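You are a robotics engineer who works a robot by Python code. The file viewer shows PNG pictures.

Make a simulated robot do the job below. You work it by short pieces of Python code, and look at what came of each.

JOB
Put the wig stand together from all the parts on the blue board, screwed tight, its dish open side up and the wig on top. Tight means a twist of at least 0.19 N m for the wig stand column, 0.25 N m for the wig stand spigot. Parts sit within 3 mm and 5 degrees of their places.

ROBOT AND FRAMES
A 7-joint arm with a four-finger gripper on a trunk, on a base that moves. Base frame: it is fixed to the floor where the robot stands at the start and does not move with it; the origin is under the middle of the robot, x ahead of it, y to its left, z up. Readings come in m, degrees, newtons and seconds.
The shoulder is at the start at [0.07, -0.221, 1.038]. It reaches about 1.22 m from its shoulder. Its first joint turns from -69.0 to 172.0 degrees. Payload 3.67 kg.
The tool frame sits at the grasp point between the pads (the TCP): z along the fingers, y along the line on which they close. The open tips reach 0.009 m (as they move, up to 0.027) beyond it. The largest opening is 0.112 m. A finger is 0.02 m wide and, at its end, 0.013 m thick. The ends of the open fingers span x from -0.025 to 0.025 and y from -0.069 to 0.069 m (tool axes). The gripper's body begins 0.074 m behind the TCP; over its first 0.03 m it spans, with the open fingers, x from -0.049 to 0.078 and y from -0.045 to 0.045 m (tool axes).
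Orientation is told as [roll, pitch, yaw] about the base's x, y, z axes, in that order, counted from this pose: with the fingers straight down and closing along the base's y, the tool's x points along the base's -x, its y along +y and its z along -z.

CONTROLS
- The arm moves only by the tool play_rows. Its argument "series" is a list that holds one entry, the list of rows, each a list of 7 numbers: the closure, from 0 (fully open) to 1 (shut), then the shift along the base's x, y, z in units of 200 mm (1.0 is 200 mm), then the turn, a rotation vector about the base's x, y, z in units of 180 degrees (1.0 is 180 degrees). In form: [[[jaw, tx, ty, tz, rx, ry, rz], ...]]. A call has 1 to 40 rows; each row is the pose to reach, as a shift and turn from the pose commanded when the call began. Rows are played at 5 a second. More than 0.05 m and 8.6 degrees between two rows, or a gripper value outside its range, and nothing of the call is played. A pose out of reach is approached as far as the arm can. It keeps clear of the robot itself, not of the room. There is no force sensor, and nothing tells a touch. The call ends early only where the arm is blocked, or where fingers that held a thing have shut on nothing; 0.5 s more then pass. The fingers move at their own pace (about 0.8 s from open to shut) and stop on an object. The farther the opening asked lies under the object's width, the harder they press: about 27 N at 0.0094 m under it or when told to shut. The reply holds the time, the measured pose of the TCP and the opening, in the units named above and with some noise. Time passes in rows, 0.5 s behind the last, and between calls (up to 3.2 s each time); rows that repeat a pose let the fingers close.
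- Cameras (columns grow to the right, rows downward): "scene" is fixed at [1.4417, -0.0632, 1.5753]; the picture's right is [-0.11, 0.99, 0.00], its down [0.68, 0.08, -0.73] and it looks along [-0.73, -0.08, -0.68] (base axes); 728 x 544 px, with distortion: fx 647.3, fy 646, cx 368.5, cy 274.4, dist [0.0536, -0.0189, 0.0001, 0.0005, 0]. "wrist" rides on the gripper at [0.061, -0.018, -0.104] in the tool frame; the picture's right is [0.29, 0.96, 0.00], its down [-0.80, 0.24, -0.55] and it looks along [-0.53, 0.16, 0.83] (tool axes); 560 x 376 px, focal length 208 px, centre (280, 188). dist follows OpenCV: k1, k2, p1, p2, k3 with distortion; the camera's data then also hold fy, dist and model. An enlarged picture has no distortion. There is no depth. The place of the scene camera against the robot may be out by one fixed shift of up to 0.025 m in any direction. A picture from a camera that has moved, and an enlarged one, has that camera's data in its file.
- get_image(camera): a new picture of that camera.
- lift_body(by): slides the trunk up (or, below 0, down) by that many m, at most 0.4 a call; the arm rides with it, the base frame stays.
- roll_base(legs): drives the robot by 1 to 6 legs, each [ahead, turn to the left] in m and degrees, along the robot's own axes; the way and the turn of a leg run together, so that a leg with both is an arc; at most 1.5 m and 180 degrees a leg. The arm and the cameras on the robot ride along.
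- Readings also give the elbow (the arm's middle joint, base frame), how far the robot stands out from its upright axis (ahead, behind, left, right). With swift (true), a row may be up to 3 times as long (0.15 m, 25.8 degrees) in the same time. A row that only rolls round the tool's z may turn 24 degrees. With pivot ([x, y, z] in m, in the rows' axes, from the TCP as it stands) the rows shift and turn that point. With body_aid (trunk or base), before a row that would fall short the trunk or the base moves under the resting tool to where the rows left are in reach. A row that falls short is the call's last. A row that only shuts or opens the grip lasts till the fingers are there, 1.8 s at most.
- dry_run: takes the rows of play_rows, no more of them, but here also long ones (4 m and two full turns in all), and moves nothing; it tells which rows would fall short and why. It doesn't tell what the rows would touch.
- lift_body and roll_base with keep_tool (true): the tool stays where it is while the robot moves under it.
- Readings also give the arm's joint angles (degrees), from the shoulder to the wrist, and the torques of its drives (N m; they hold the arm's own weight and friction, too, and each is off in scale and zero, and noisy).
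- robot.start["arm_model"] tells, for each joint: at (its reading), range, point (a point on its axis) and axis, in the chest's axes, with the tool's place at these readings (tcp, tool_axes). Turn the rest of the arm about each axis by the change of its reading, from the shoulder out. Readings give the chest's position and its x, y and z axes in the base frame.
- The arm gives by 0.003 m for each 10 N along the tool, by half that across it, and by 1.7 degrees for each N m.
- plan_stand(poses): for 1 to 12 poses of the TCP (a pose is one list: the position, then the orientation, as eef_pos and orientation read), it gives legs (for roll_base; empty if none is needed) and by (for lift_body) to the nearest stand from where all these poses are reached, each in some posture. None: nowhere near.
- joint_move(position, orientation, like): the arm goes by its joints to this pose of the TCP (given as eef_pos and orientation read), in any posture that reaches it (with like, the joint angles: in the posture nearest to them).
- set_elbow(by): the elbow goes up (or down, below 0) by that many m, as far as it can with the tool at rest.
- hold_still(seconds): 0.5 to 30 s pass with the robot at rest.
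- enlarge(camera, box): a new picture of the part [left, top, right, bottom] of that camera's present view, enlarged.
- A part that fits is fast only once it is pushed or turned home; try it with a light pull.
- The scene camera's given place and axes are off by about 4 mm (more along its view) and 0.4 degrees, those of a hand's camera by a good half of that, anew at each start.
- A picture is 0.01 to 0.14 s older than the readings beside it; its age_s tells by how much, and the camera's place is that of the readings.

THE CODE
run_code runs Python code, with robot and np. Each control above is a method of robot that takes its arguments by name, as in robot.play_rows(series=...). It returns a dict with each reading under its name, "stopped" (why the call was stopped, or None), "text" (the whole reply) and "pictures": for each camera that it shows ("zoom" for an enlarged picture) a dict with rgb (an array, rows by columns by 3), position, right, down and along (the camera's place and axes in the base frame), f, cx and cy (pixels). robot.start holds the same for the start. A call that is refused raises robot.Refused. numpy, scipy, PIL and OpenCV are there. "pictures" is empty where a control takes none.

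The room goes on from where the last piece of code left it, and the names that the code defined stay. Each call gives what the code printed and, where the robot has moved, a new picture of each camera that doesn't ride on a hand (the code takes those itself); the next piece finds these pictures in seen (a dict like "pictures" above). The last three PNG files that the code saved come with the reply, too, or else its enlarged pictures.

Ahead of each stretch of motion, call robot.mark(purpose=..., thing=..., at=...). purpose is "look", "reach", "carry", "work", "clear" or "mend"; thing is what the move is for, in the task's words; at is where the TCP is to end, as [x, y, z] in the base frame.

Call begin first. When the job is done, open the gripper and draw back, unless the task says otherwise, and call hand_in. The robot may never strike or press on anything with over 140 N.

Request:
begin()

```text
The code runs in /workdir/runs/start0.
clock: 0.0
eef_pos: [0.51, 0.2324, 1.1473]
orientation: [0.0, 0.0, 0.1]
opening: 0.1121
joint angles: [125.4, 6.9, 91.7, 97.7, 125.6, 90.9, -88.3]
joint torques: [26.35, 10.78, 11.4, -5.87, -0.03, 0.09, -0.04]
elbow: [0.4942, -0.2496, 1.3398]
trunk travel left (down, up): [-0.486, 0.354]
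robot x, y, heading: [-0.0, -0.0044, 0.1]
stands out: [0.594, 0.28, 0.311, 0.313]
chest position: [-0.0004, 0.0006, 1.0371]
chest axes: [[1.0, 0.0, -0.0002], [0.0, 1.0, 0.0001], [0.0002, -0.0001, 1.0]]
at 0 s; pictures: scene
```

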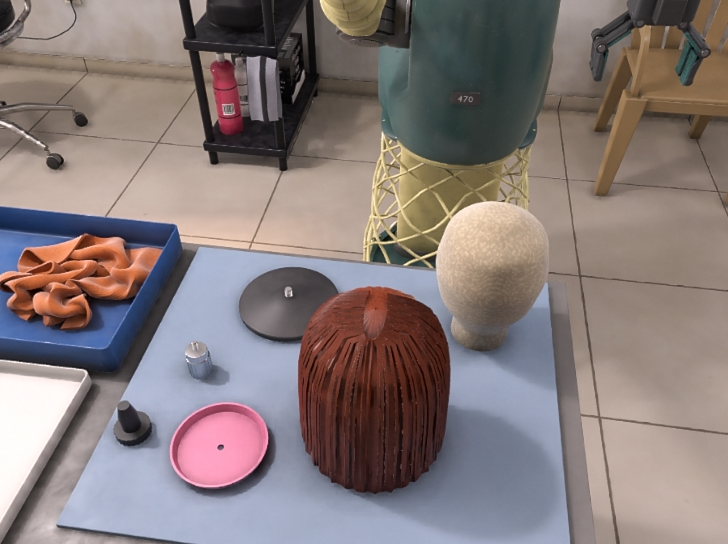

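```python
from PIL import Image
import json
print({k:v for k,v in robot.start.items() if k not in('pictures',)})
p=robot.start['pictures']['scene']; print({k:v for k,v in p.items() if k!='rgb'})
def sv(r,name,cam=None):
    ps=r['pictures']; p=ps[cam] if cam else list(ps.values())[0]
    Image.fromarray(p['rgb']).save(name); return p
z1=sv(robot.enlarge(camera='scene',box=[90,320,290,500]),'z1.png')
z2=sv(robot.enlarge(camera='scene',box=[220,240,380,360]),'z2.png')
w0=sv(robot.get_image(camera='wrist'),'w0.png')
print({k:v for k,v in z1.items() if k!='rgb'}, z1['rgb'].shape)
```

```text
{'stopped': None, 'text': 'clock: 0.0\neef_pos: [0.51, 0.2324, 1.1473]\norientation: [0.0, 0.0, 0.1]\nopening: 0.1121\njoint angles: [125.4, 6.9, 91.7, 97.7, 125.6, 90.9, -88.3]\njoint torques: [26.35, 10.78, 11.4, -5.87, -0.03, 0.09, -0.04]\nelbow: [0.4942, -0.2496, 1.3398]\ntrunk travel left (down, up): [-0.486, 0.354]\nrobot x, y, heading: [-0.0, -0.0044, 0.1]\nstands out: [0.594, 0.28, 0.311, 0.313]\nchest position: [-0.0004, 0.0006, 1.0371]\nchest axes: [[1.0, 0.0, -0.0002], [0.0, 1.0, 0.0001], [0.0002, -0.0001, 1.0]]', 'clock': 0.0, 'eef_pos': [0.51, 0.2324, 1.1473], 'orientation': [0.0, 0.0, 0.1], 'opening': 0.1121, 'joint angles': [125.4, 6.9, 91.7, 97.7, 125.6, 90.9, -88.3], 'joint torques': [26.35, 10.78, 11.4, -5.87, -0.03, 0.09, -0.04], 'elbow': [0.4942, -0.2496, 1.3398], 'trunk travel left (down, up)': [-0.486, 0.354], 'robot x, y, heading': [-0.0, -0.0044, 0.1], 'stands out': [0.594, 0.28, 0.311, 0.313], 'chest position': [-0.0004, 0.0006, 1.0371], 'chest axes': [[1.0, 0.0, -0.0002], [0.0, 1.0, 0.0001], [0.0002, -0.0001, 1.0]], 'arm_model': {'at': [125.38, 6.89, 91.73, 97.74, 125.57, 90.88, -88.27], 'range': [[-66.0, 170.0], [-23.0, 147.0], [-147.0, 147.0], [2.0, 144.0], [-164.0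, 164.0], [-115.0, 115.0], [-172.0, 172.0]], 'point': [[0.0698, -0.136, 0.0001], [0.0698, -0.2213, 0.0001], [0.1961, -0.24, 0.0898], [0.4936, -0.2474, 0.3026], [0.5188, -0.0933, 0.3262], [0.5092, 0.2329, 0.3313], [0.5092, 0.2329, 0.2763]], 'axis': [[0.0, -1.0, 0.0001], [0.5792, -0.0001, -0.8152], [0.8093, -0.1199, 0.575], [-0.5818, -0.0298, 0.8128], [-0.0294, 0.9994, 0.0155], [-0.9996, -0.0294, -0.001], [0.001, 0.0002, -1.0]], 'slides': [False, False, False, False, False, False, False], 'tcp': [0.5094, 0.2329, 0.1098], 'tool_axes': [[-1.0, 0.0008, -0.001], [0.0008, 1.0, 0.0002], [0.001, 0.0002, -1.0]]}}
{'position': array([ 1.4417, -0.0632,  1.5753]), 'right': array([-0.1143,  0.9934,  0.    ]), 'down': array([ 0.6785,  0.0781, -0.7304]), 'along': array([-0.7256, -0.0835, -0.683 ]), 'f': 647.3, 'cx': 368.5, 'cy': 274.4, 'fy': 646.0, 'dist': array([ 0.0536, -0.0189,  0.0001,  0.0005,  0.    ]), 'model': 'radial', 'age_s': 0.023}
{'position': array([ 1.4417, -0.0632,  1.5753]), 'right': array([-0.1143,  0.9934,  0.    ]), 'down': array([ 0.6785,  0.0781, -0.7304]), 'along': array([-0.7256, -0.0835, -0.683 ]), 'f': 1960.9, 'cx': 900.2, 'cy': -137.3, 'age_s': 0.023} (543, 728, 3)
at 0 s; pictures: z1.png, z2.png, w0.png
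```

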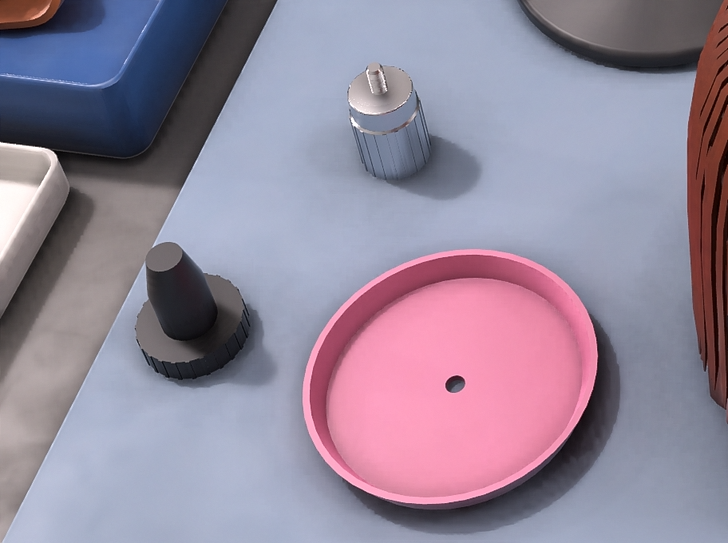

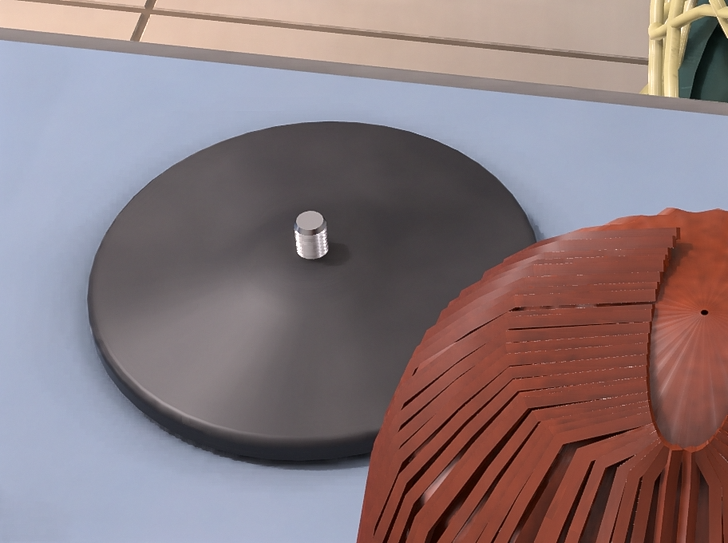

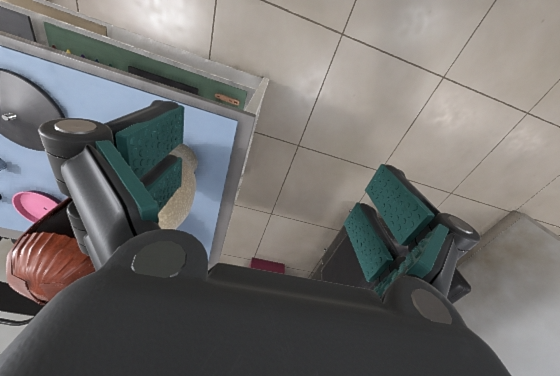

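```python
z3=sv(robot.enlarge(camera='scene',box=[400,190,600,370]),'z3.png')
z4=sv(robot.enlarge(camera='scene',box=[260,270,490,510]),'z4.png')
z5=sv(robot.enlarge(camera='wrist',box=[0,40,280,320]),'z5.png')
print({k:v for k,v in w0.items() if k!='rgb'})
print({k:v for k,v in z5.items() if k!='rgb'}, z5['rgb'].shape)
```

```text
{'position': array([0.4505, 0.215 , 1.2506]), 'right': array([-2.864e-01,  9.581e-01,  1.000e-04]), 'down': array([0.7973, 0.2383, 0.5546]), 'along': array([ 0.5314,  0.159 , -0.8321]), 'f': 207.5, 'cx': 280.0, 'cy': 188.0, 'age_s': 0.025}
{'position': array([0.4505, 0.215 , 1.2506]), 'right': array([-2.864e-01,  9.581e-01,  1.000e-04]), 'down': array([0.7973, 0.2383, 0.5546]), 'along': array([ 0.5314,  0.159 , -0.8321]), 'f': 278.6, 'cx': 376.0, 'cy': 198.7, 'age_s': 0.025} (376, 560, 3)
at 0 s; pictures: z3.png, z4.png, z5.png
```

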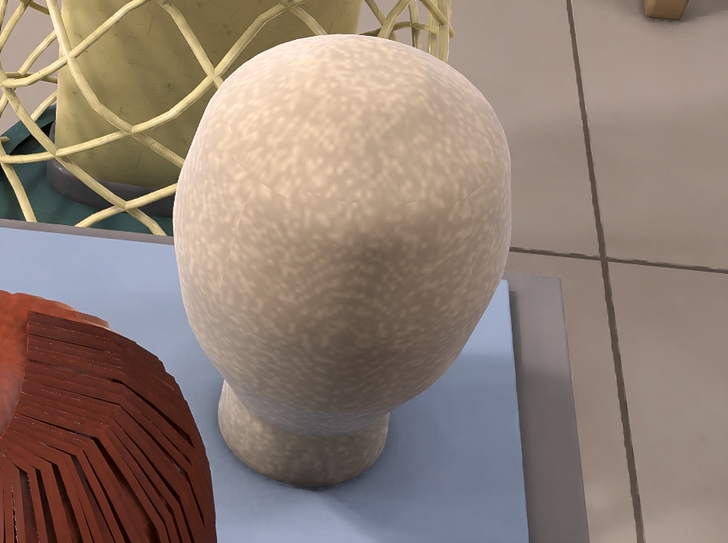

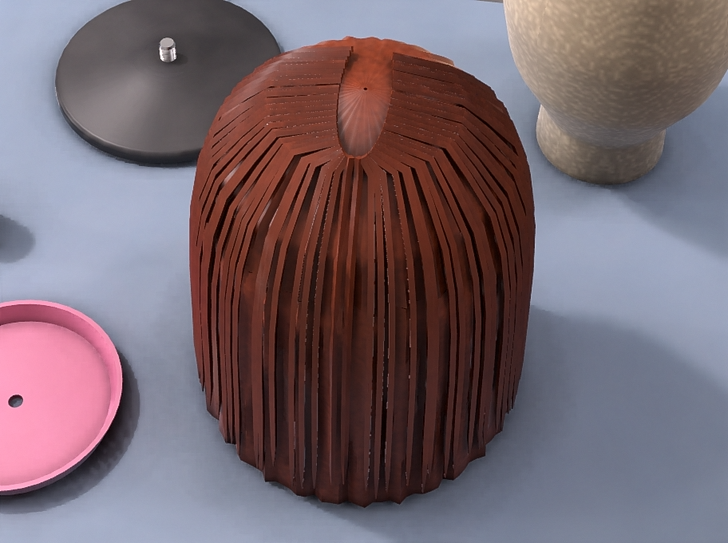

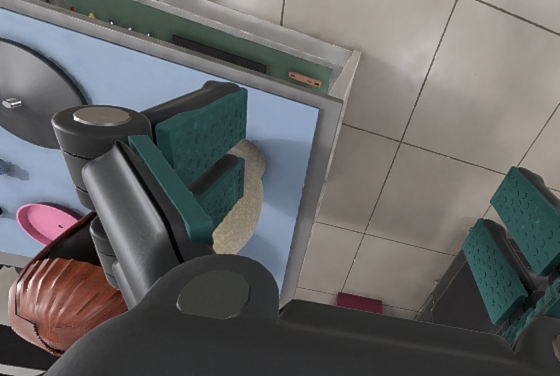

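```python
import cv2
from scipy.spatial.transform import Rotation as Rot
def ray(p,u,v):
    if 'dist' in p and p.get('dist') is not None:
        K=np.array([[p['f'],0,p['cx']],[0,p.get('fy',p['f']),p['cy']],[0,0,1]])
        x,y=cv2.undistortPoints(np.array([[[u,v]]],float),K,np.array(p['dist']))[0,0]
    else:
        x=(u-p['cx'])/p['f']; y=(v-p['cy'])/p['f']
    d=np.array(p['along'])+x*np.array(p['right'])+y*np.array(p['down'])
    return np.array(p['position']),d/np.linalg.norm(d)
def onz(p,u,v,z):
    o,d=ray(p,u,v); return o+d*(z-o[2])/d[2]
def tri(obs):
    A=np.zeros((3,3));b=np.zeros(3);rs=[]
    for p,u,v in obs:
        o,d=ray(p,u,v);M=np.eye(3)-np.outer(d,d);A+=M;b+=M@o;rs.append((o,M))
    X=np.linalg.solve(A,b);return X,[float(np.linalg.norm(M@(X-o))) for o,M in rs]
def proj(p,X):
    X=np.atleast_2d(X)-np.array(p['position'])
    z=X@np.array(p['along']);x=X@np.array(p['right'])/z;y=X@np.array(p['down'])/z
    if p.get('dist') is not None:
        k1,k2,p1,p2,k3=p['dist'];r2=x*x+y*y;s=1+k1*r2+k2*r2*r2+k3*r2**3
        x,y=x*s+2*p1*x*y+p2*(r2+2*x*x),y*s+p1*(r2+2*y*y)+2*p2*x*y
    return np.c_[p['cx']+p['f']*x,p['cy']+p.get('fy',p['f'])*y]
np.set_printoptions(precision=4,suppress=True)
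S0=robot.start['pictures']['scene']
za=sv(robot.enlarge(camera='wrist',box=[0,70,90,160]),'za.png')
zb=sv(robot.enlarge(camera='wrist',box=[200,80,290,160]),'zb.png')
zc=sv(robot.enlarge(camera='wrist',box=[0,170,130,320]),'zc.png')
print(tri([(z2,310,220),(z5,5,102)]))
print(tri([(z3,508,280),(z5,319,109)]))
```

```text
(array([ 0.7082, -0.2767,  0.8353]), [0.003912467305378791, 0.003912467305378896])
(array([0.5995, 0.1581, 0.7942]), [0.005681846171889185, 0.00568184617188913])
at 0 s; pictures: za.png, zb.png, zc.png
```

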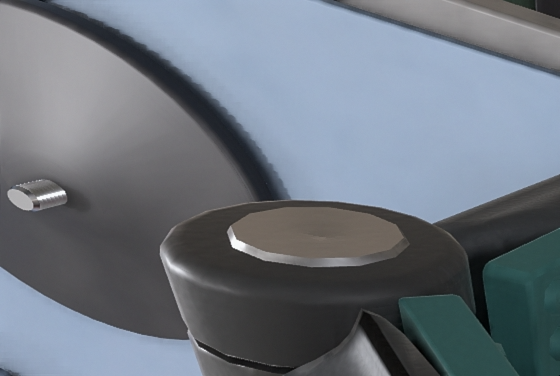

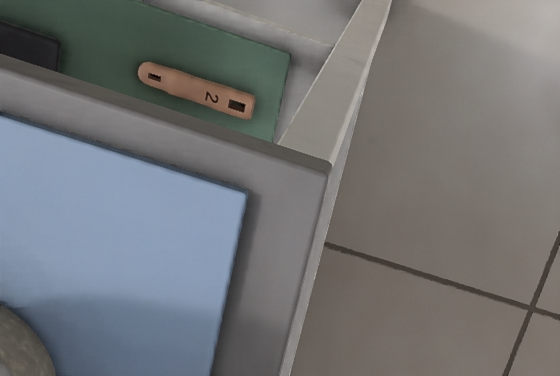

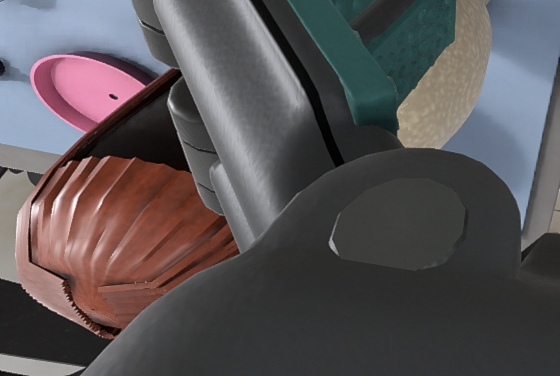

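```python
print(tri([(z2,310,219),(za,20,197)]))
print(tri([(z3,508,280),(zb,247,192)]))
print(tri([(z3,562,278),(zb,329,172)]))
print(tri([(z1,455,384),(zc,113,97)]))
for zt in [0.80]:
  for n,p,u,v in [('c1',S0,199,247),('c2',S0,548,283),('c3',S0,58,525),('dish',z1,455,384),('col',z1,394,153),('spig',z1,195,335),('head',z3,303,428),('wig',z4,360,390),('base',z2,312,300)]:
    print(n,onz(p,u,v,zt))
Image.fromarray(S0['rgb']).resize((1456,1088),Image.LANCZOS).save('s.png')
Image.fromarray(w0['rgb']).resize((1120,752),Image.LANCZOS).save('w.png')
zd=sv(robot.enlarge(camera='scene',box=[100,330,230,455]),'zd.png')
```

```text
(array([ 0.7096, -0.2757,  0.8363]), [0.004817083761278758, 0.004817083761278713])
(array([0.5987, 0.1586, 0.7934]), [0.005910133173725665, 0.005910133173725658])
(array([0.5819, 0.1929, 0.7833]), [0.005638664696965137, 0.0056386646969651235])
(array([ 0.989 , -0.3111,  0.8043]), [0.005780253707207661, 0.005780253707207686])
c1 [ 0.5804 -0.4747  0.8   ]
c2 [0.6043 0.1515 0.8   ]
c3 [ 1.1089 -0.4845  0.8   ]
dish [ 0.9827 -0.318   0.8   ]
col [ 0.858 -0.385  0.8  ]
spig [ 0.9714 -0.4441  0.8   ]
head [0.732  0.0331 0.8   ]
wig [ 0.9516 -0.1131  0.8   ]
base [ 0.7107 -0.2811  0.8   ]
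at 0 s; pictures: s.png, w.png, zd.png
```

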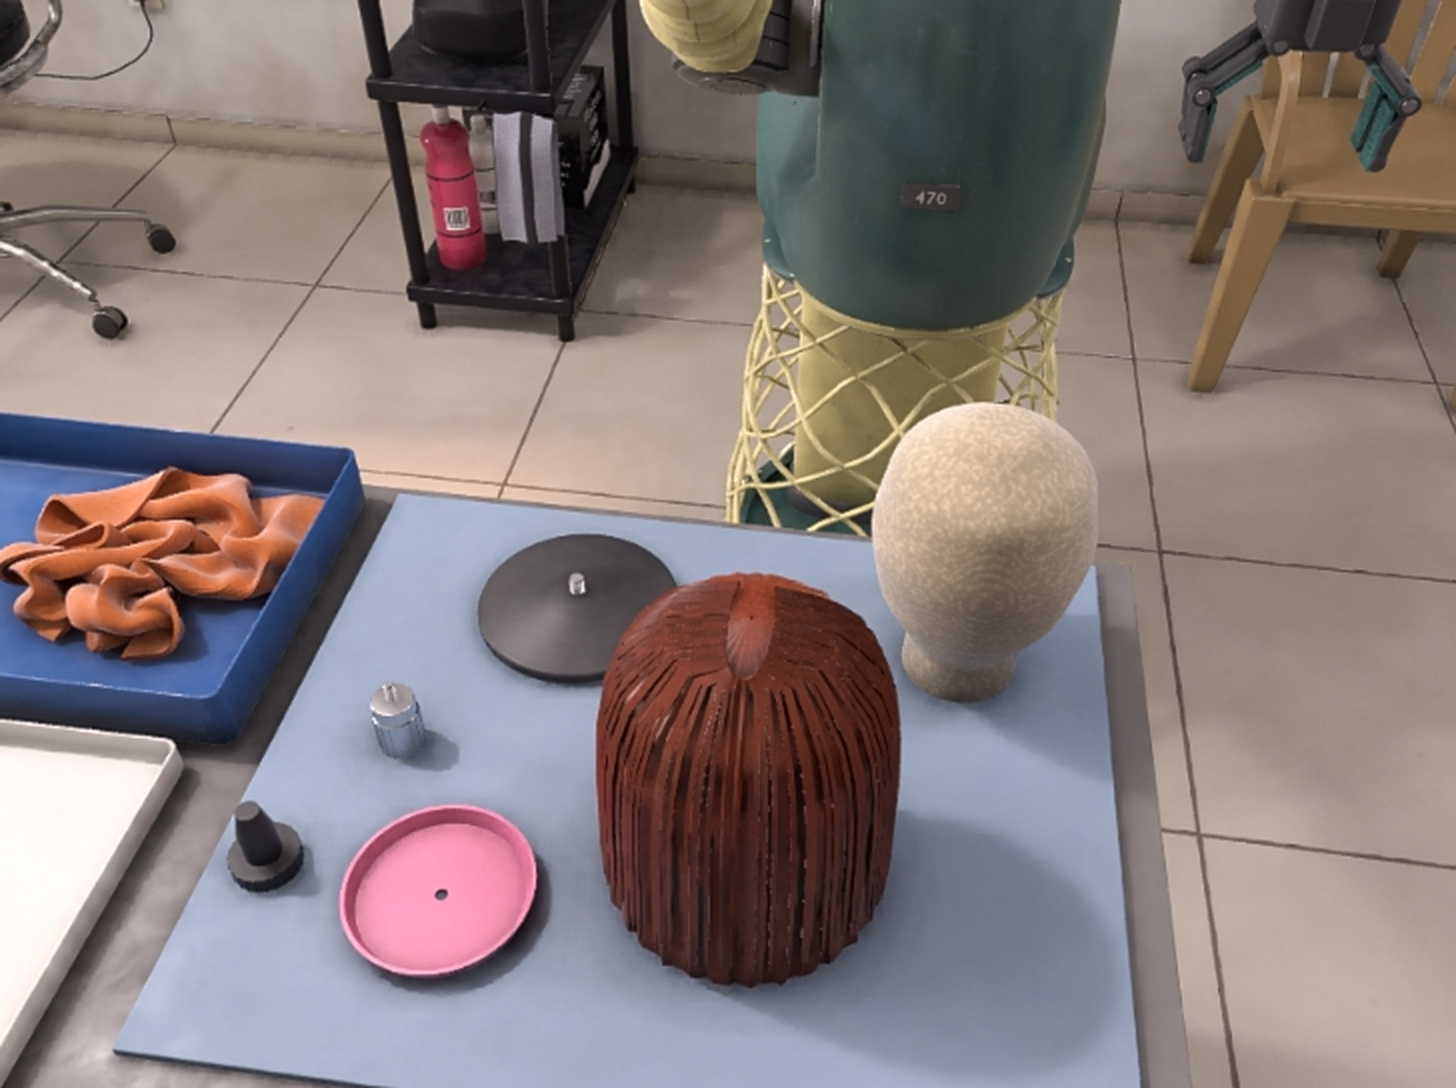

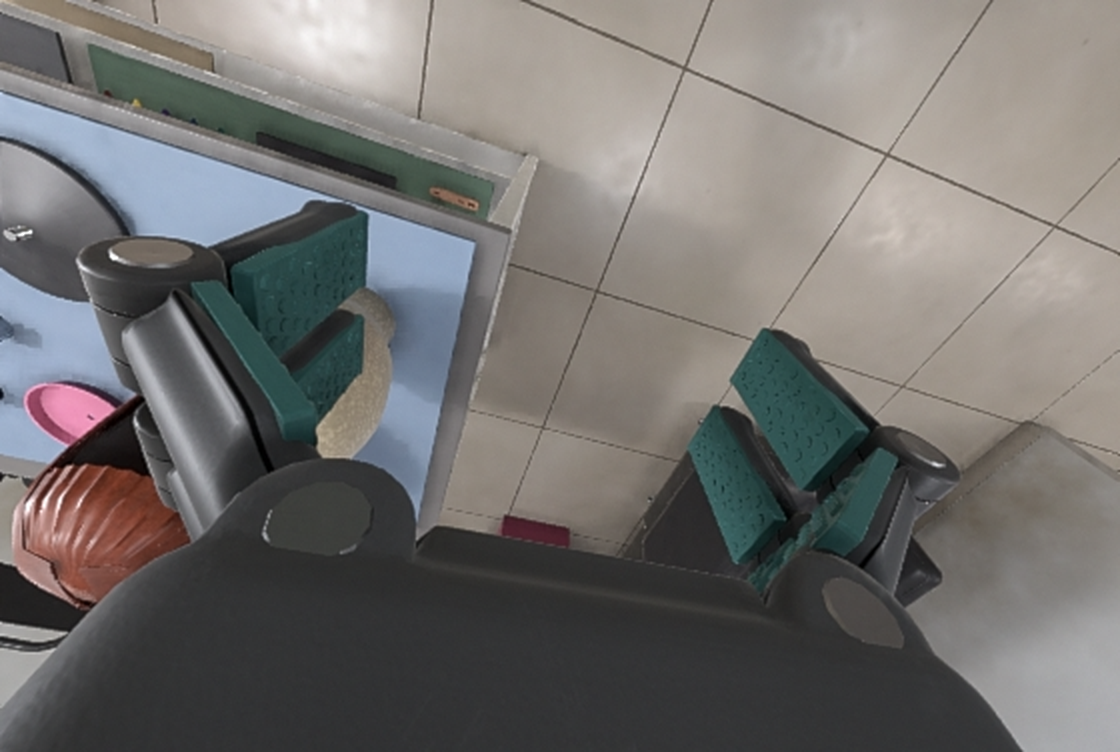

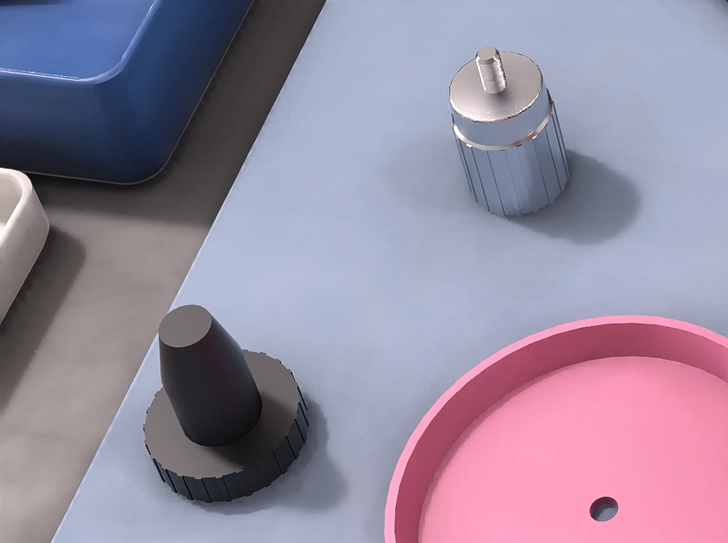

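```python
R0=np.diag([-1.,1,-1])
def Rof(rpy): return Rot.from_euler('xyz',rpy,degrees=True).as_matrix()@R0
def rpy_of(R): return Rot.from_matrix(R@R0.T).as_euler('xyz',degrees=True)
r=robot.dry_run(series=[[[0,(0.60-0.51)/.2,(-0.10-0.2324)/.2,0,0,0,0],[0,(0.71-0.51)/.2,(-0.28-0.2324)/.2,-0.27/.2,0,0,0]]])
print(r)
ze=sv(robot.enlarge(camera='scene',box=[580,0,728,110]),'ze.png')
zf=sv(robot.enlarge(camera='scene',box=[140,315,260,405]),'zf.png')
zg=sv(robot.enlarge(camera='scene',box=[75,380,195,470]),'zg.png')
T=np.array(robot.start['eef_pos'])
for sx in(-1,1):
  for sy in(-1,1):
    print(sx,sy,proj(ze,T+[sx*.025,sy*.056,-.009]))
```

```text
{'stopped': None, 'text': 'every row is in reach', 'every row is in reach': '', 'pictures': {}}
-1 -1 [[116.9365 318.193 ]]
-1 1 [[499.2626 337.3919]]
1 -1 [[141.7917 394.7846]]
1 1 [[539.3315 415.5076]]
at 0 s; pictures: scene, ze.png, zf.png, zg.png
```

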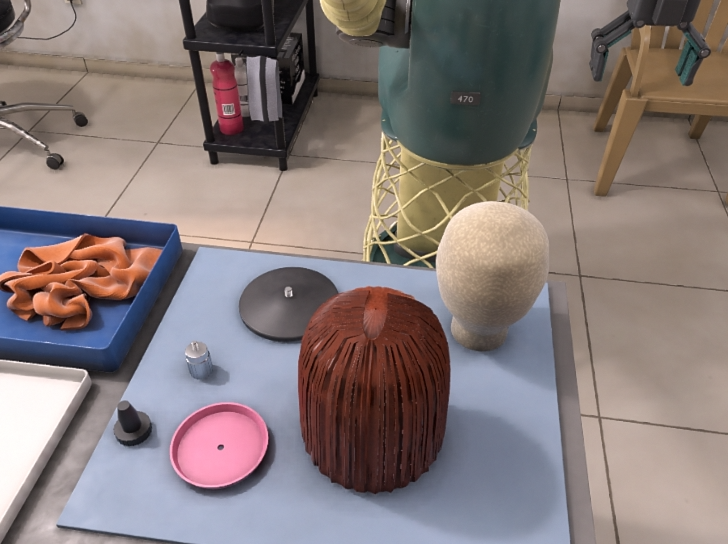

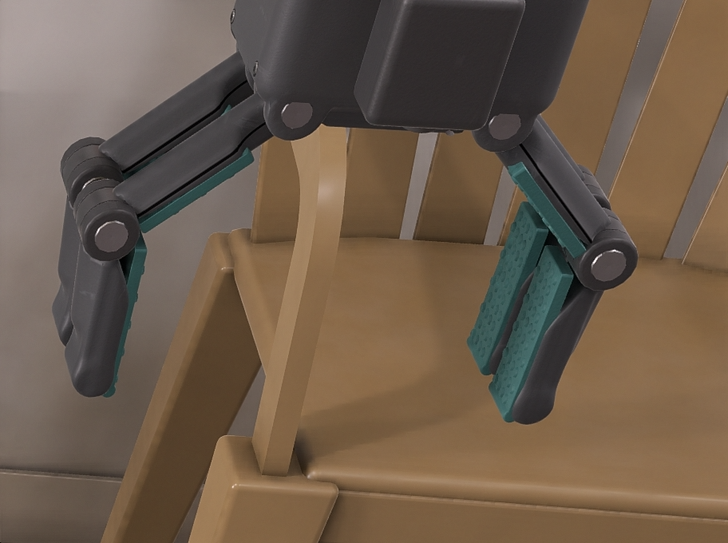

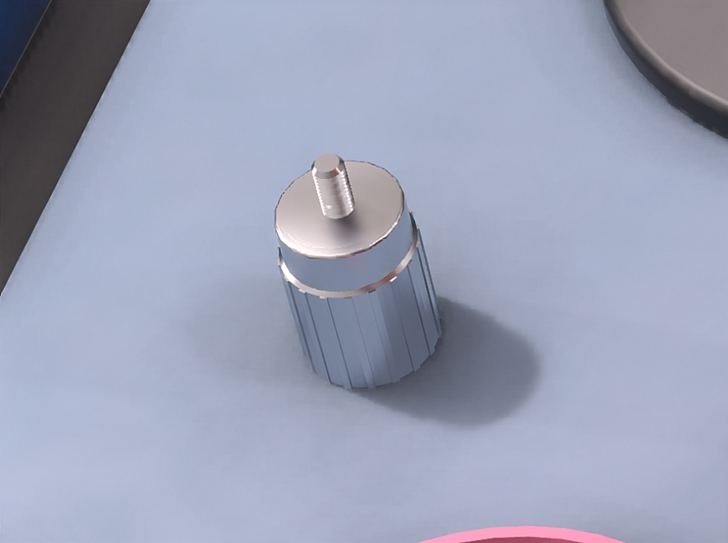

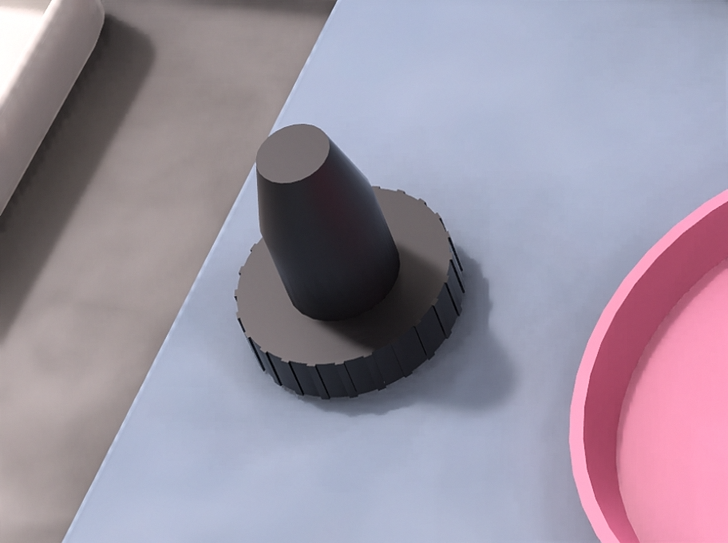

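```python
from scipy.spatial.transform import Slerp
from scipy.interpolate import CubicSpline, PchipInterpolator
class C: pass
st=C(); st.p=np.array(robot.start['eef_pos']); st.R=Rof([0,0,0]); st.j=0.0; st.last=robot.start; LOG=[]
def show(r):
    print('t',r.get('clock'),'pos',r.get('eef_pos'),'ori',r.get('orientation'),'open',r.get('opening'),'stop',r.get('stopped'))
    print('  q',r.get('joint angles'),'tau',r.get('joint torques'),'elbow',r.get('elbow'),'chest',r.get('chest position'))
def mkrows(poses):
    return [[float(j),*map(float,(np.array(p)-st.p)/0.2),*map(float,Rot.from_matrix(R@st.R.T).as_rotvec()/np.pi)] for j,p,R in poses]
def play(poses,quiet=False,**kw):
    r=robot.play_rows(series=[mkrows(poses)],**kw)
    st.j,st.p,st.R=poses[-1][0],np.array(poses[-1][1],float),poses[-1][2]; st.last=r; LOG.append((st.j,st.p.copy(),st.R.copy(),{k:v for k,v in r.items() if k!='pictures'}))
    if not quiet: show(r)
    if r['stopped']: print(r['text'])
    return r
def path(wps,v=0.04,w=7.5,jaw=None,nmin=2):
    # wps: list of (p,R); smooth path, eased at both ends
    P=np.array([st.p]+[np.array(a,float) for a,b in wps]); Rs=[st.R]
    for a,b in wps: Rs.append(Rs[-1] if b is None else b)
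    RR=Rot.from_matrix(np.array(Rs))
    d=[max(np.linalg.norm(P[i+1]-P[i])/v,np.degrees((RR[i+1]*RR[i].inv()).magnitude())/w,1e-3) for i in range(len(wps))]
    s=np.r_[0,np.cumsum(d)]; f=PchipInterpolator(s,P); sl=Slerp(s,RR)
    n=max(nmin,int(np.ceil(s[-1]))+1)
    while True:
        wt=np.ones(n)
        if n>=3: wt[0]=.55; wt[-1]=.45
        u=np.clip(np.cumsum(wt)/wt.sum()*s[-1],0,s[-1]); pp=f(u); rr=sl(u)
        dp=np.linalg.norm(np.diff(np.vstack([st.p,pp]),axis=0),axis=1).max()
        ra=Rot.concatenate([RR[0:1],rr]); da=np.degrees((ra[1:]*ra[:-1].inv()).magnitude()).max()
        if dp<0.049 and da<8.5: break
        n+=1
    j1=st.j if jaw is None else jaw
    return [(st.j+(j1-st.j)*min(1,(i+1)/max(1,min(n,5))),pp[i],rr[i].as_matrix()) for i in range(n)]
def go(wps,**kw): return play(path(wps,**kw))
def wpic(name=None,box=None,cam='wrist'):
    r=robot.get_image(camera=cam) if box is None else robot.enlarge(camera=cam,box=[int(b) for b in box])
    p=list(r['pictures'].values())[0] if box is not None else r['pictures'][cam]
    p=dict(p); p['cam']=cam; p['eef']=st.last['eef_pos']; p['ori']=st.last['orientation']
    if name: Image.fromarray(p['rgb']).save(name)
    return p
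def up(p,name,k=2): Image.fromarray(p['rgb']).resize((p['rgb'].shape[1]*k,p['rgb'].shape[0]*k),Image.LANCZOS).save(name)
robot.mark(purpose='reach',thing='wig stand column',at=[0.86,-0.377,0.85])
r=go([([0.59,0.0,1.14],Rof([0,0,0]))])
wA=wpic(); up(wA,'a.png')
wA1=wpic('b.png',[180,110,400,280])
print(r['text'])
```

```text
t 2.1 pos [0.5888, 0.0006, 1.1398] ori [0.1, 0.0, 0.1] open 0.1121 stop None
  q [122.5, 31.0, 89.3, 107.5, 121.5, 96.5, -101.7] tau [28.91, -2.91, 11.95, -3.71, -0.15, 0.15, -0.13] elbow [0.4617, -0.4591, 1.2869] chest [-0.0004, 0.0004, 1.0371]
clock: 2.1
eef_pos: [0.5888, 0.0006, 1.1398]
orientation: [0.1, 0.0, 0.1]
opening: 0.1121
joint angles: [122.5, 31.0, 89.3, 107.5, 121.5, 96.5, -101.7]
joint torques: [28.91, -2.91, 11.95, -3.71, -0.15, 0.15, -0.13]
elbow: [0.4617, -0.4591, 1.2869]
joints allow a turn about the tool's z of: [310.0, -80.0]
trunk travel left (down, up): [-0.486, 0.354]
robot x, y, heading: [-0.0, -0.0044, 0.1]
stands out: [0.641, 0.28, 0.3, 0.532]
chest position: [-0.0004, 0.0004, 1.0371]
chest axes: [[1.0, 0.0001, -0.0002], [-0.0001, 1.0, 0.0003], [0.0002, -0.0003, 1.0]]
at 2 s; pictures: scene, a.png, b.png
```

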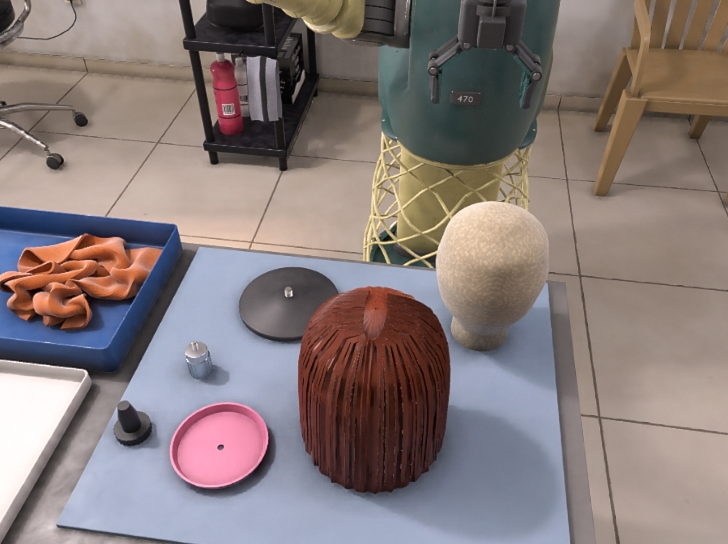

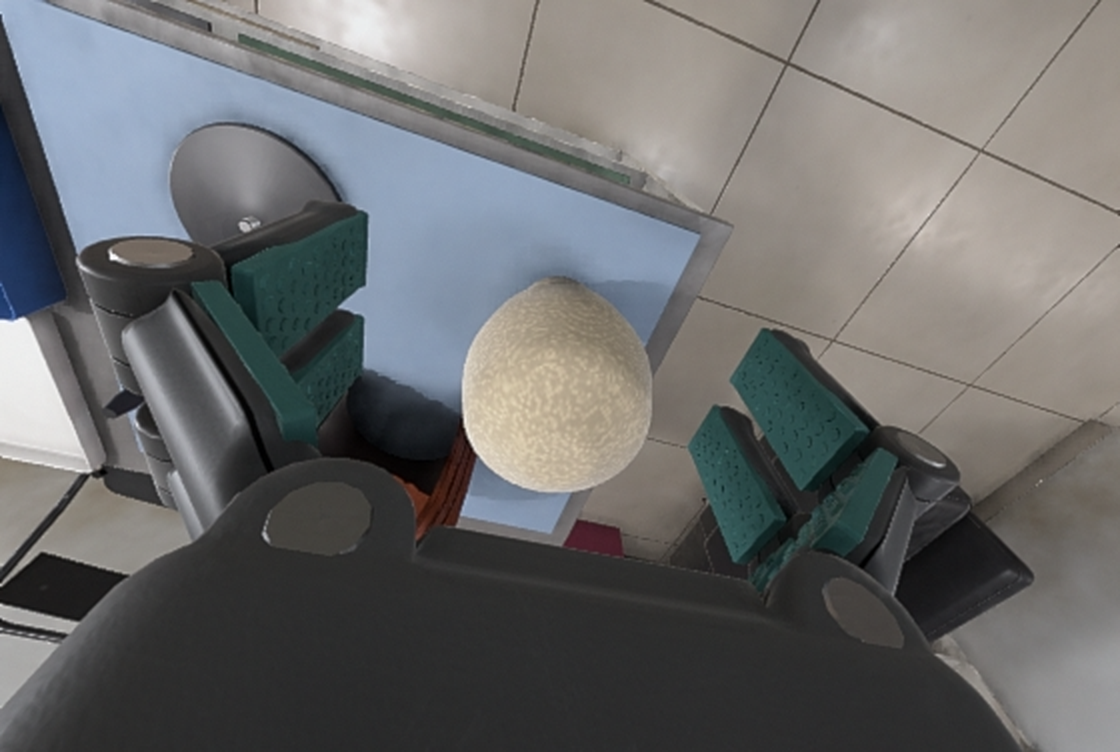

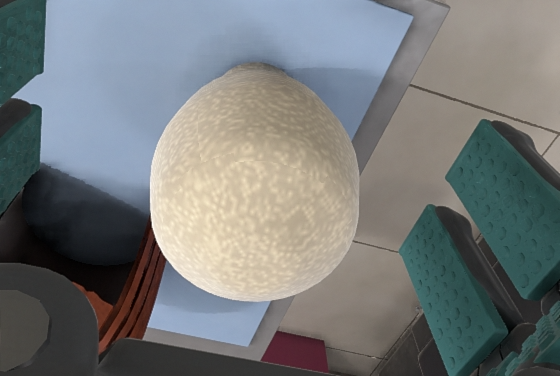

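```python
def zoomat(X,cam='wrist',half=47,name=None):
    p=wpic(cam=cam); u,v=proj(p,np.array(X,float))[0]; H,W=p['rgb'].shape[:2]
    hh=half*H/W
    u=np.clip(u,half,W-half); v=np.clip(v,hh,H-hh)
    return wpic(name,[round(u-half),round(v-hh),round(u+half),round(v+hh)],cam)
def mont(ps,name,cols=2):
    ims=[p['rgb'] if isinstance(p,dict) else p for p in ps]; h=max(i.shape[0] for i in ims); w=max(i.shape[1] for i in ims)
    M=np.zeros((h*((len(ims)+cols-1)//cols),w*cols,3),np.uint8)
    for k,i in enumerate(ims): M[h*(k//cols):h*(k//cols)+i.shape[0],w*(k%cols):w*(k%cols)+i.shape[1]]=i
    Image.fromarray(M).save(name)
STUD=np.array([0.708,-0.272,0.836])
A_stud=zoomat(STUD); A_c2=zoomat([0.6,0.16,0.8]); A_c4=zoomat([1.12,0.15,0.8]); A_g=zoomat(st.p+[0,0,.04],'scene',80)
r=go([([0.68,-0.19,1.10],Rof([0,0,0]))])
wB=wpic(); up(wB,'a.png')
B_stud=zoomat(STUD); B_wig=zoomat([0.92,-0.11,0.88],half=110,name='b.png'); B_g=zoomat(st.p+[0,0,.04],'scene',80); B_head=zoomat([0.73,0.04,0.92],half=130)
mont([A_stud,A_c2,B_stud,B_head],'c.png')
```

```text
t 4.5 pos [0.6796, -0.1901, 1.1001] ori [0.0, 0.0, 0.1] open 0.1121 stop None
  q [118.5, 46.6, 85.5, 104.2, 113.1, 100.8, -120.9] tau [27.96, -9.42, 12.33, -3.19, -0.03, 0.1, -0.21] elbow [0.4086, -0.5745, 1.2188] chest [0.0001, -0.0004, 1.0366]
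at 5 s; pictures: scene, a.png, b.png, c.png
```

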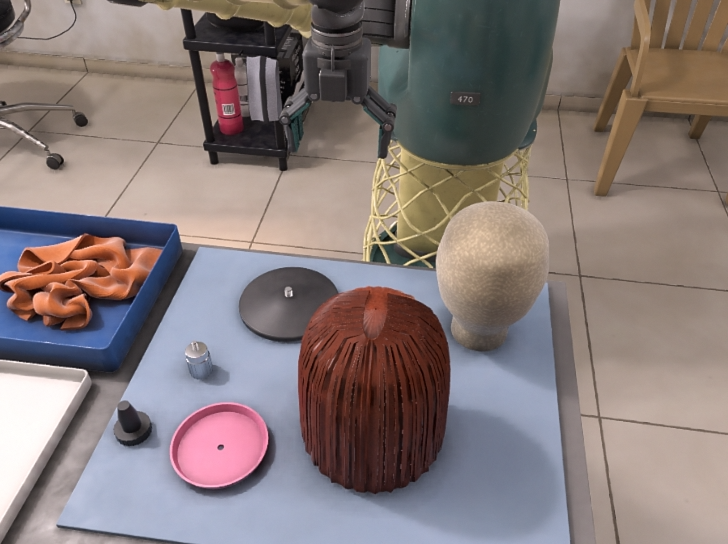

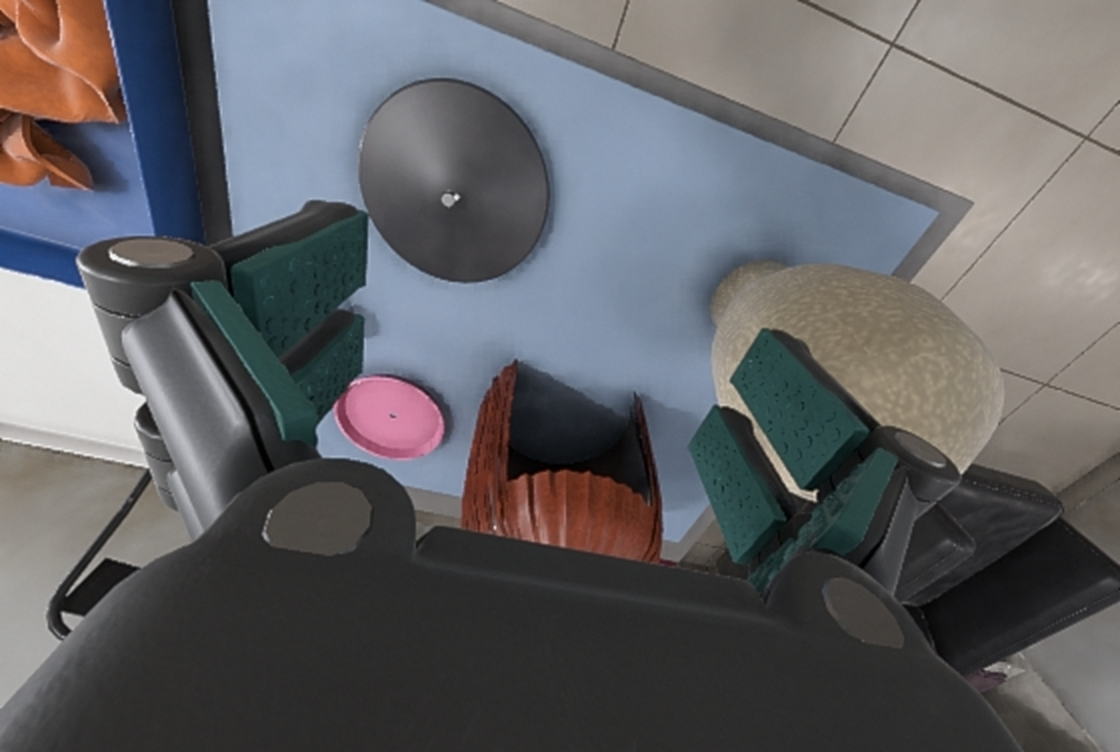

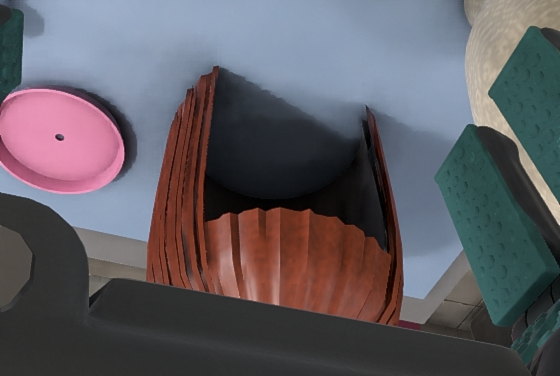

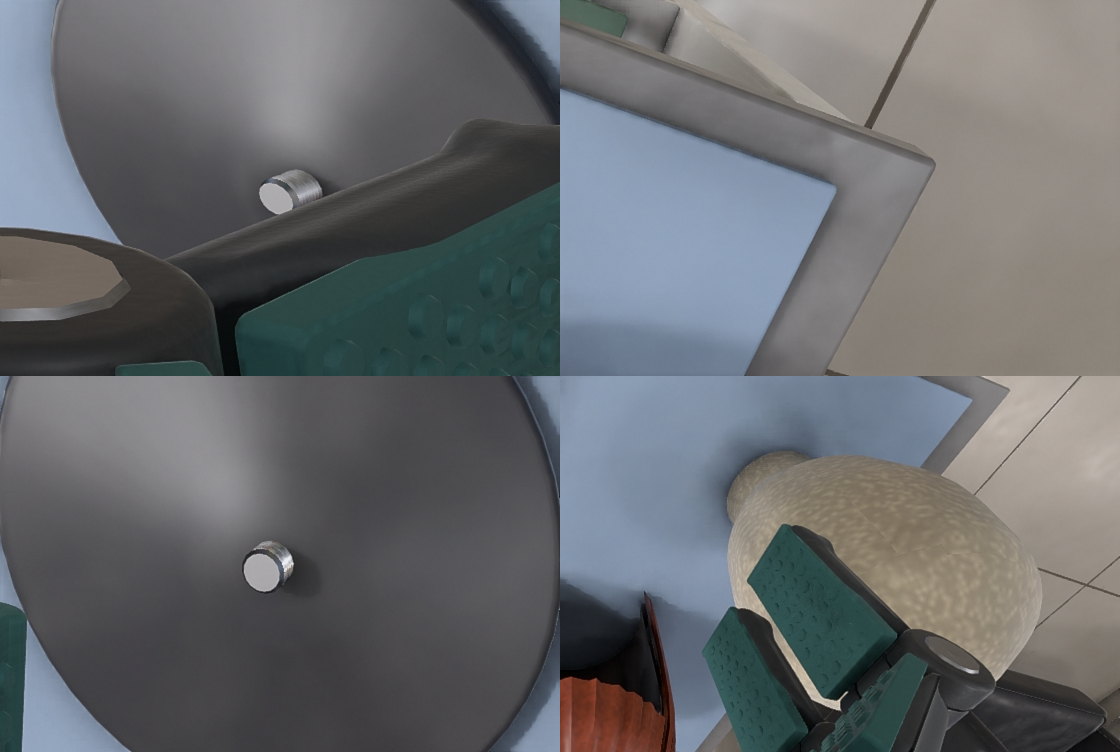

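```python
B_c2=zoomat([0.6,0.16,0.8]); B_dish=zoomat([0.985,-0.312,0.8]); B_wl=zoomat([0.88,-0.18,0.85]); B_wr=zoomat([0.88,-0.02,0.85])
print(tri([(za,20,197),(A_stud,275,197),(B_stud,262,197)]))
print(tri([(zb,247,192),(A_c2,276,186),(B_head,413,23)]))
r=go([([0.785,-0.325,0.975],Rof([0,0,-10]))])
wC=wpic(); up(wC,'a.png')
C_stud=zoomat(STUD); C_col=zoomat([0.858,-0.378,0.85]); C_dish=zoomat([0.985,-0.312,0.8]); C_sp=zoomat([0.973,-0.437,0.83]); C_g=zoomat(st.p+[0,0,.04],'scene',80)
mont([C_stud,C_col,C_dish,C_sp,B_c2,B_dish],'c.png'); mont([B_wl,B_wr],'b.png')
```

```text
(array([ 0.7141, -0.2779,  0.8288]), [0.0002671104844374732, 0.00020377014074360236, 0.00043099892008283927])
(array([0.6013, 0.1636, 0.7882]), [0.0006329878965516405, 0.00012683193685510645, 0.0006684324336229433])
t 6.4 pos [0.7848, -0.3238, 0.9751] ori [0.1, 0.3, -10.1] open 0.1121 stop None
  q [110.0, 52.0, 79.5, 93.3, 102.8, 94.8, -129.1] tau [30.3, -8.13, 14.27, 0.87, -0.21, 0.11, 0.0] elbow [0.3984, -0.6108, 1.1514] chest [0.0008, 0.0004, 1.0376]
at 6 s; pictures: scene, a.png, c.png, b.png
```

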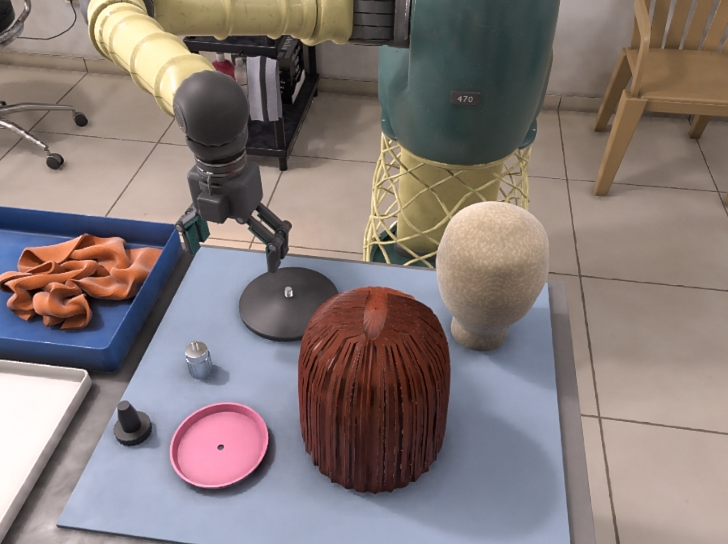

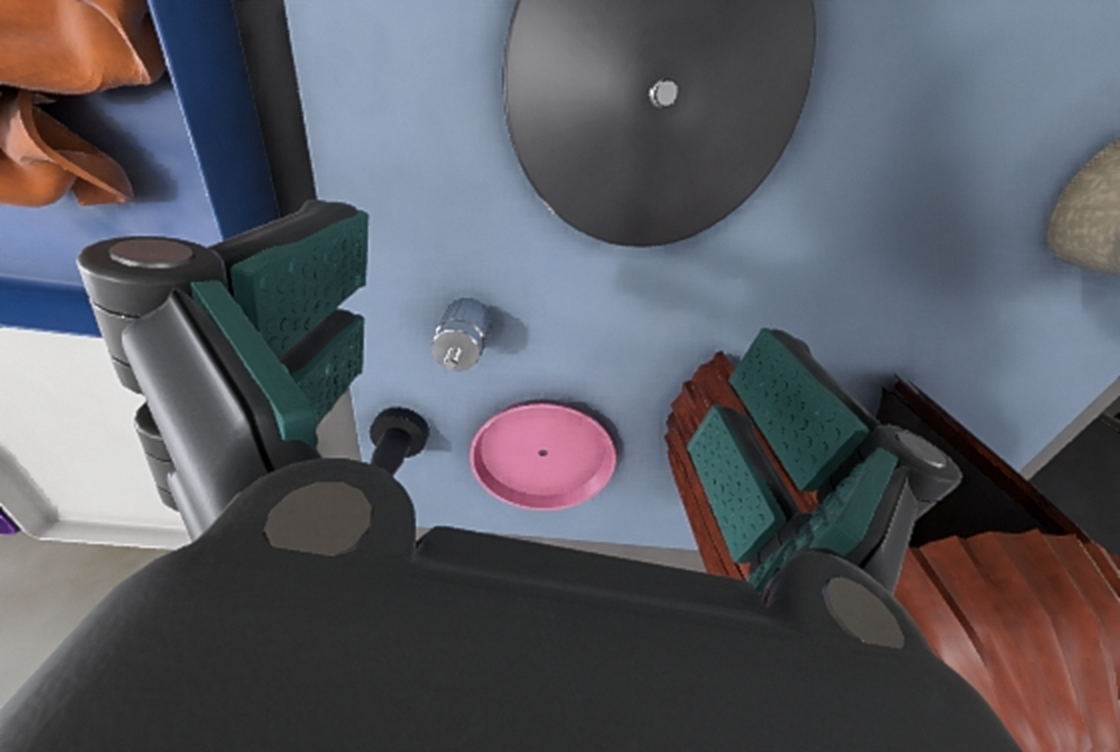

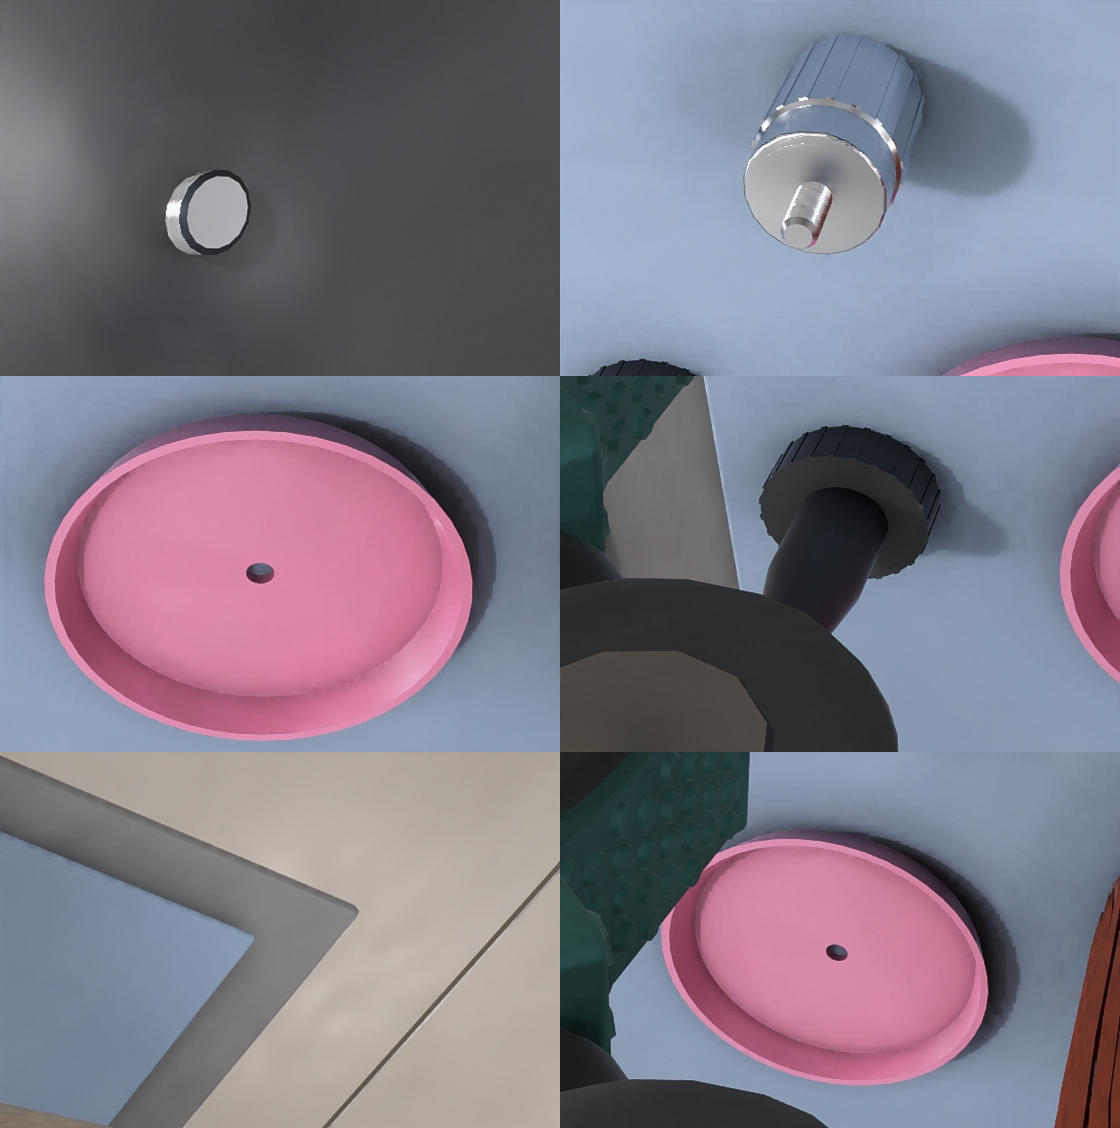

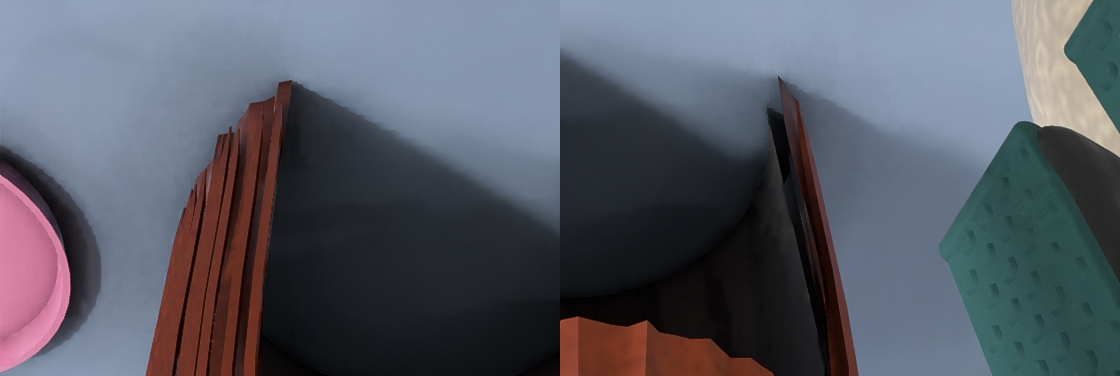

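```python
C_wig=zoomat([0.90,-0.10,0.88],half=130,name='b.png'); C_wr=zoomat([0.88,-0.02,0.83]); C_wl=zoomat([0.88,-0.18,0.82])
mont([A_g,B_g,C_g],'a.png')
F_l=wpic(None,[120,90,214,190]); F_r=wpic(None,[330,150,424,250]); mont([F_l,F_r,C_wl,C_wr],'c.png')
```

```text
at 6 s; pictures: b.png, a.png, c.png
```

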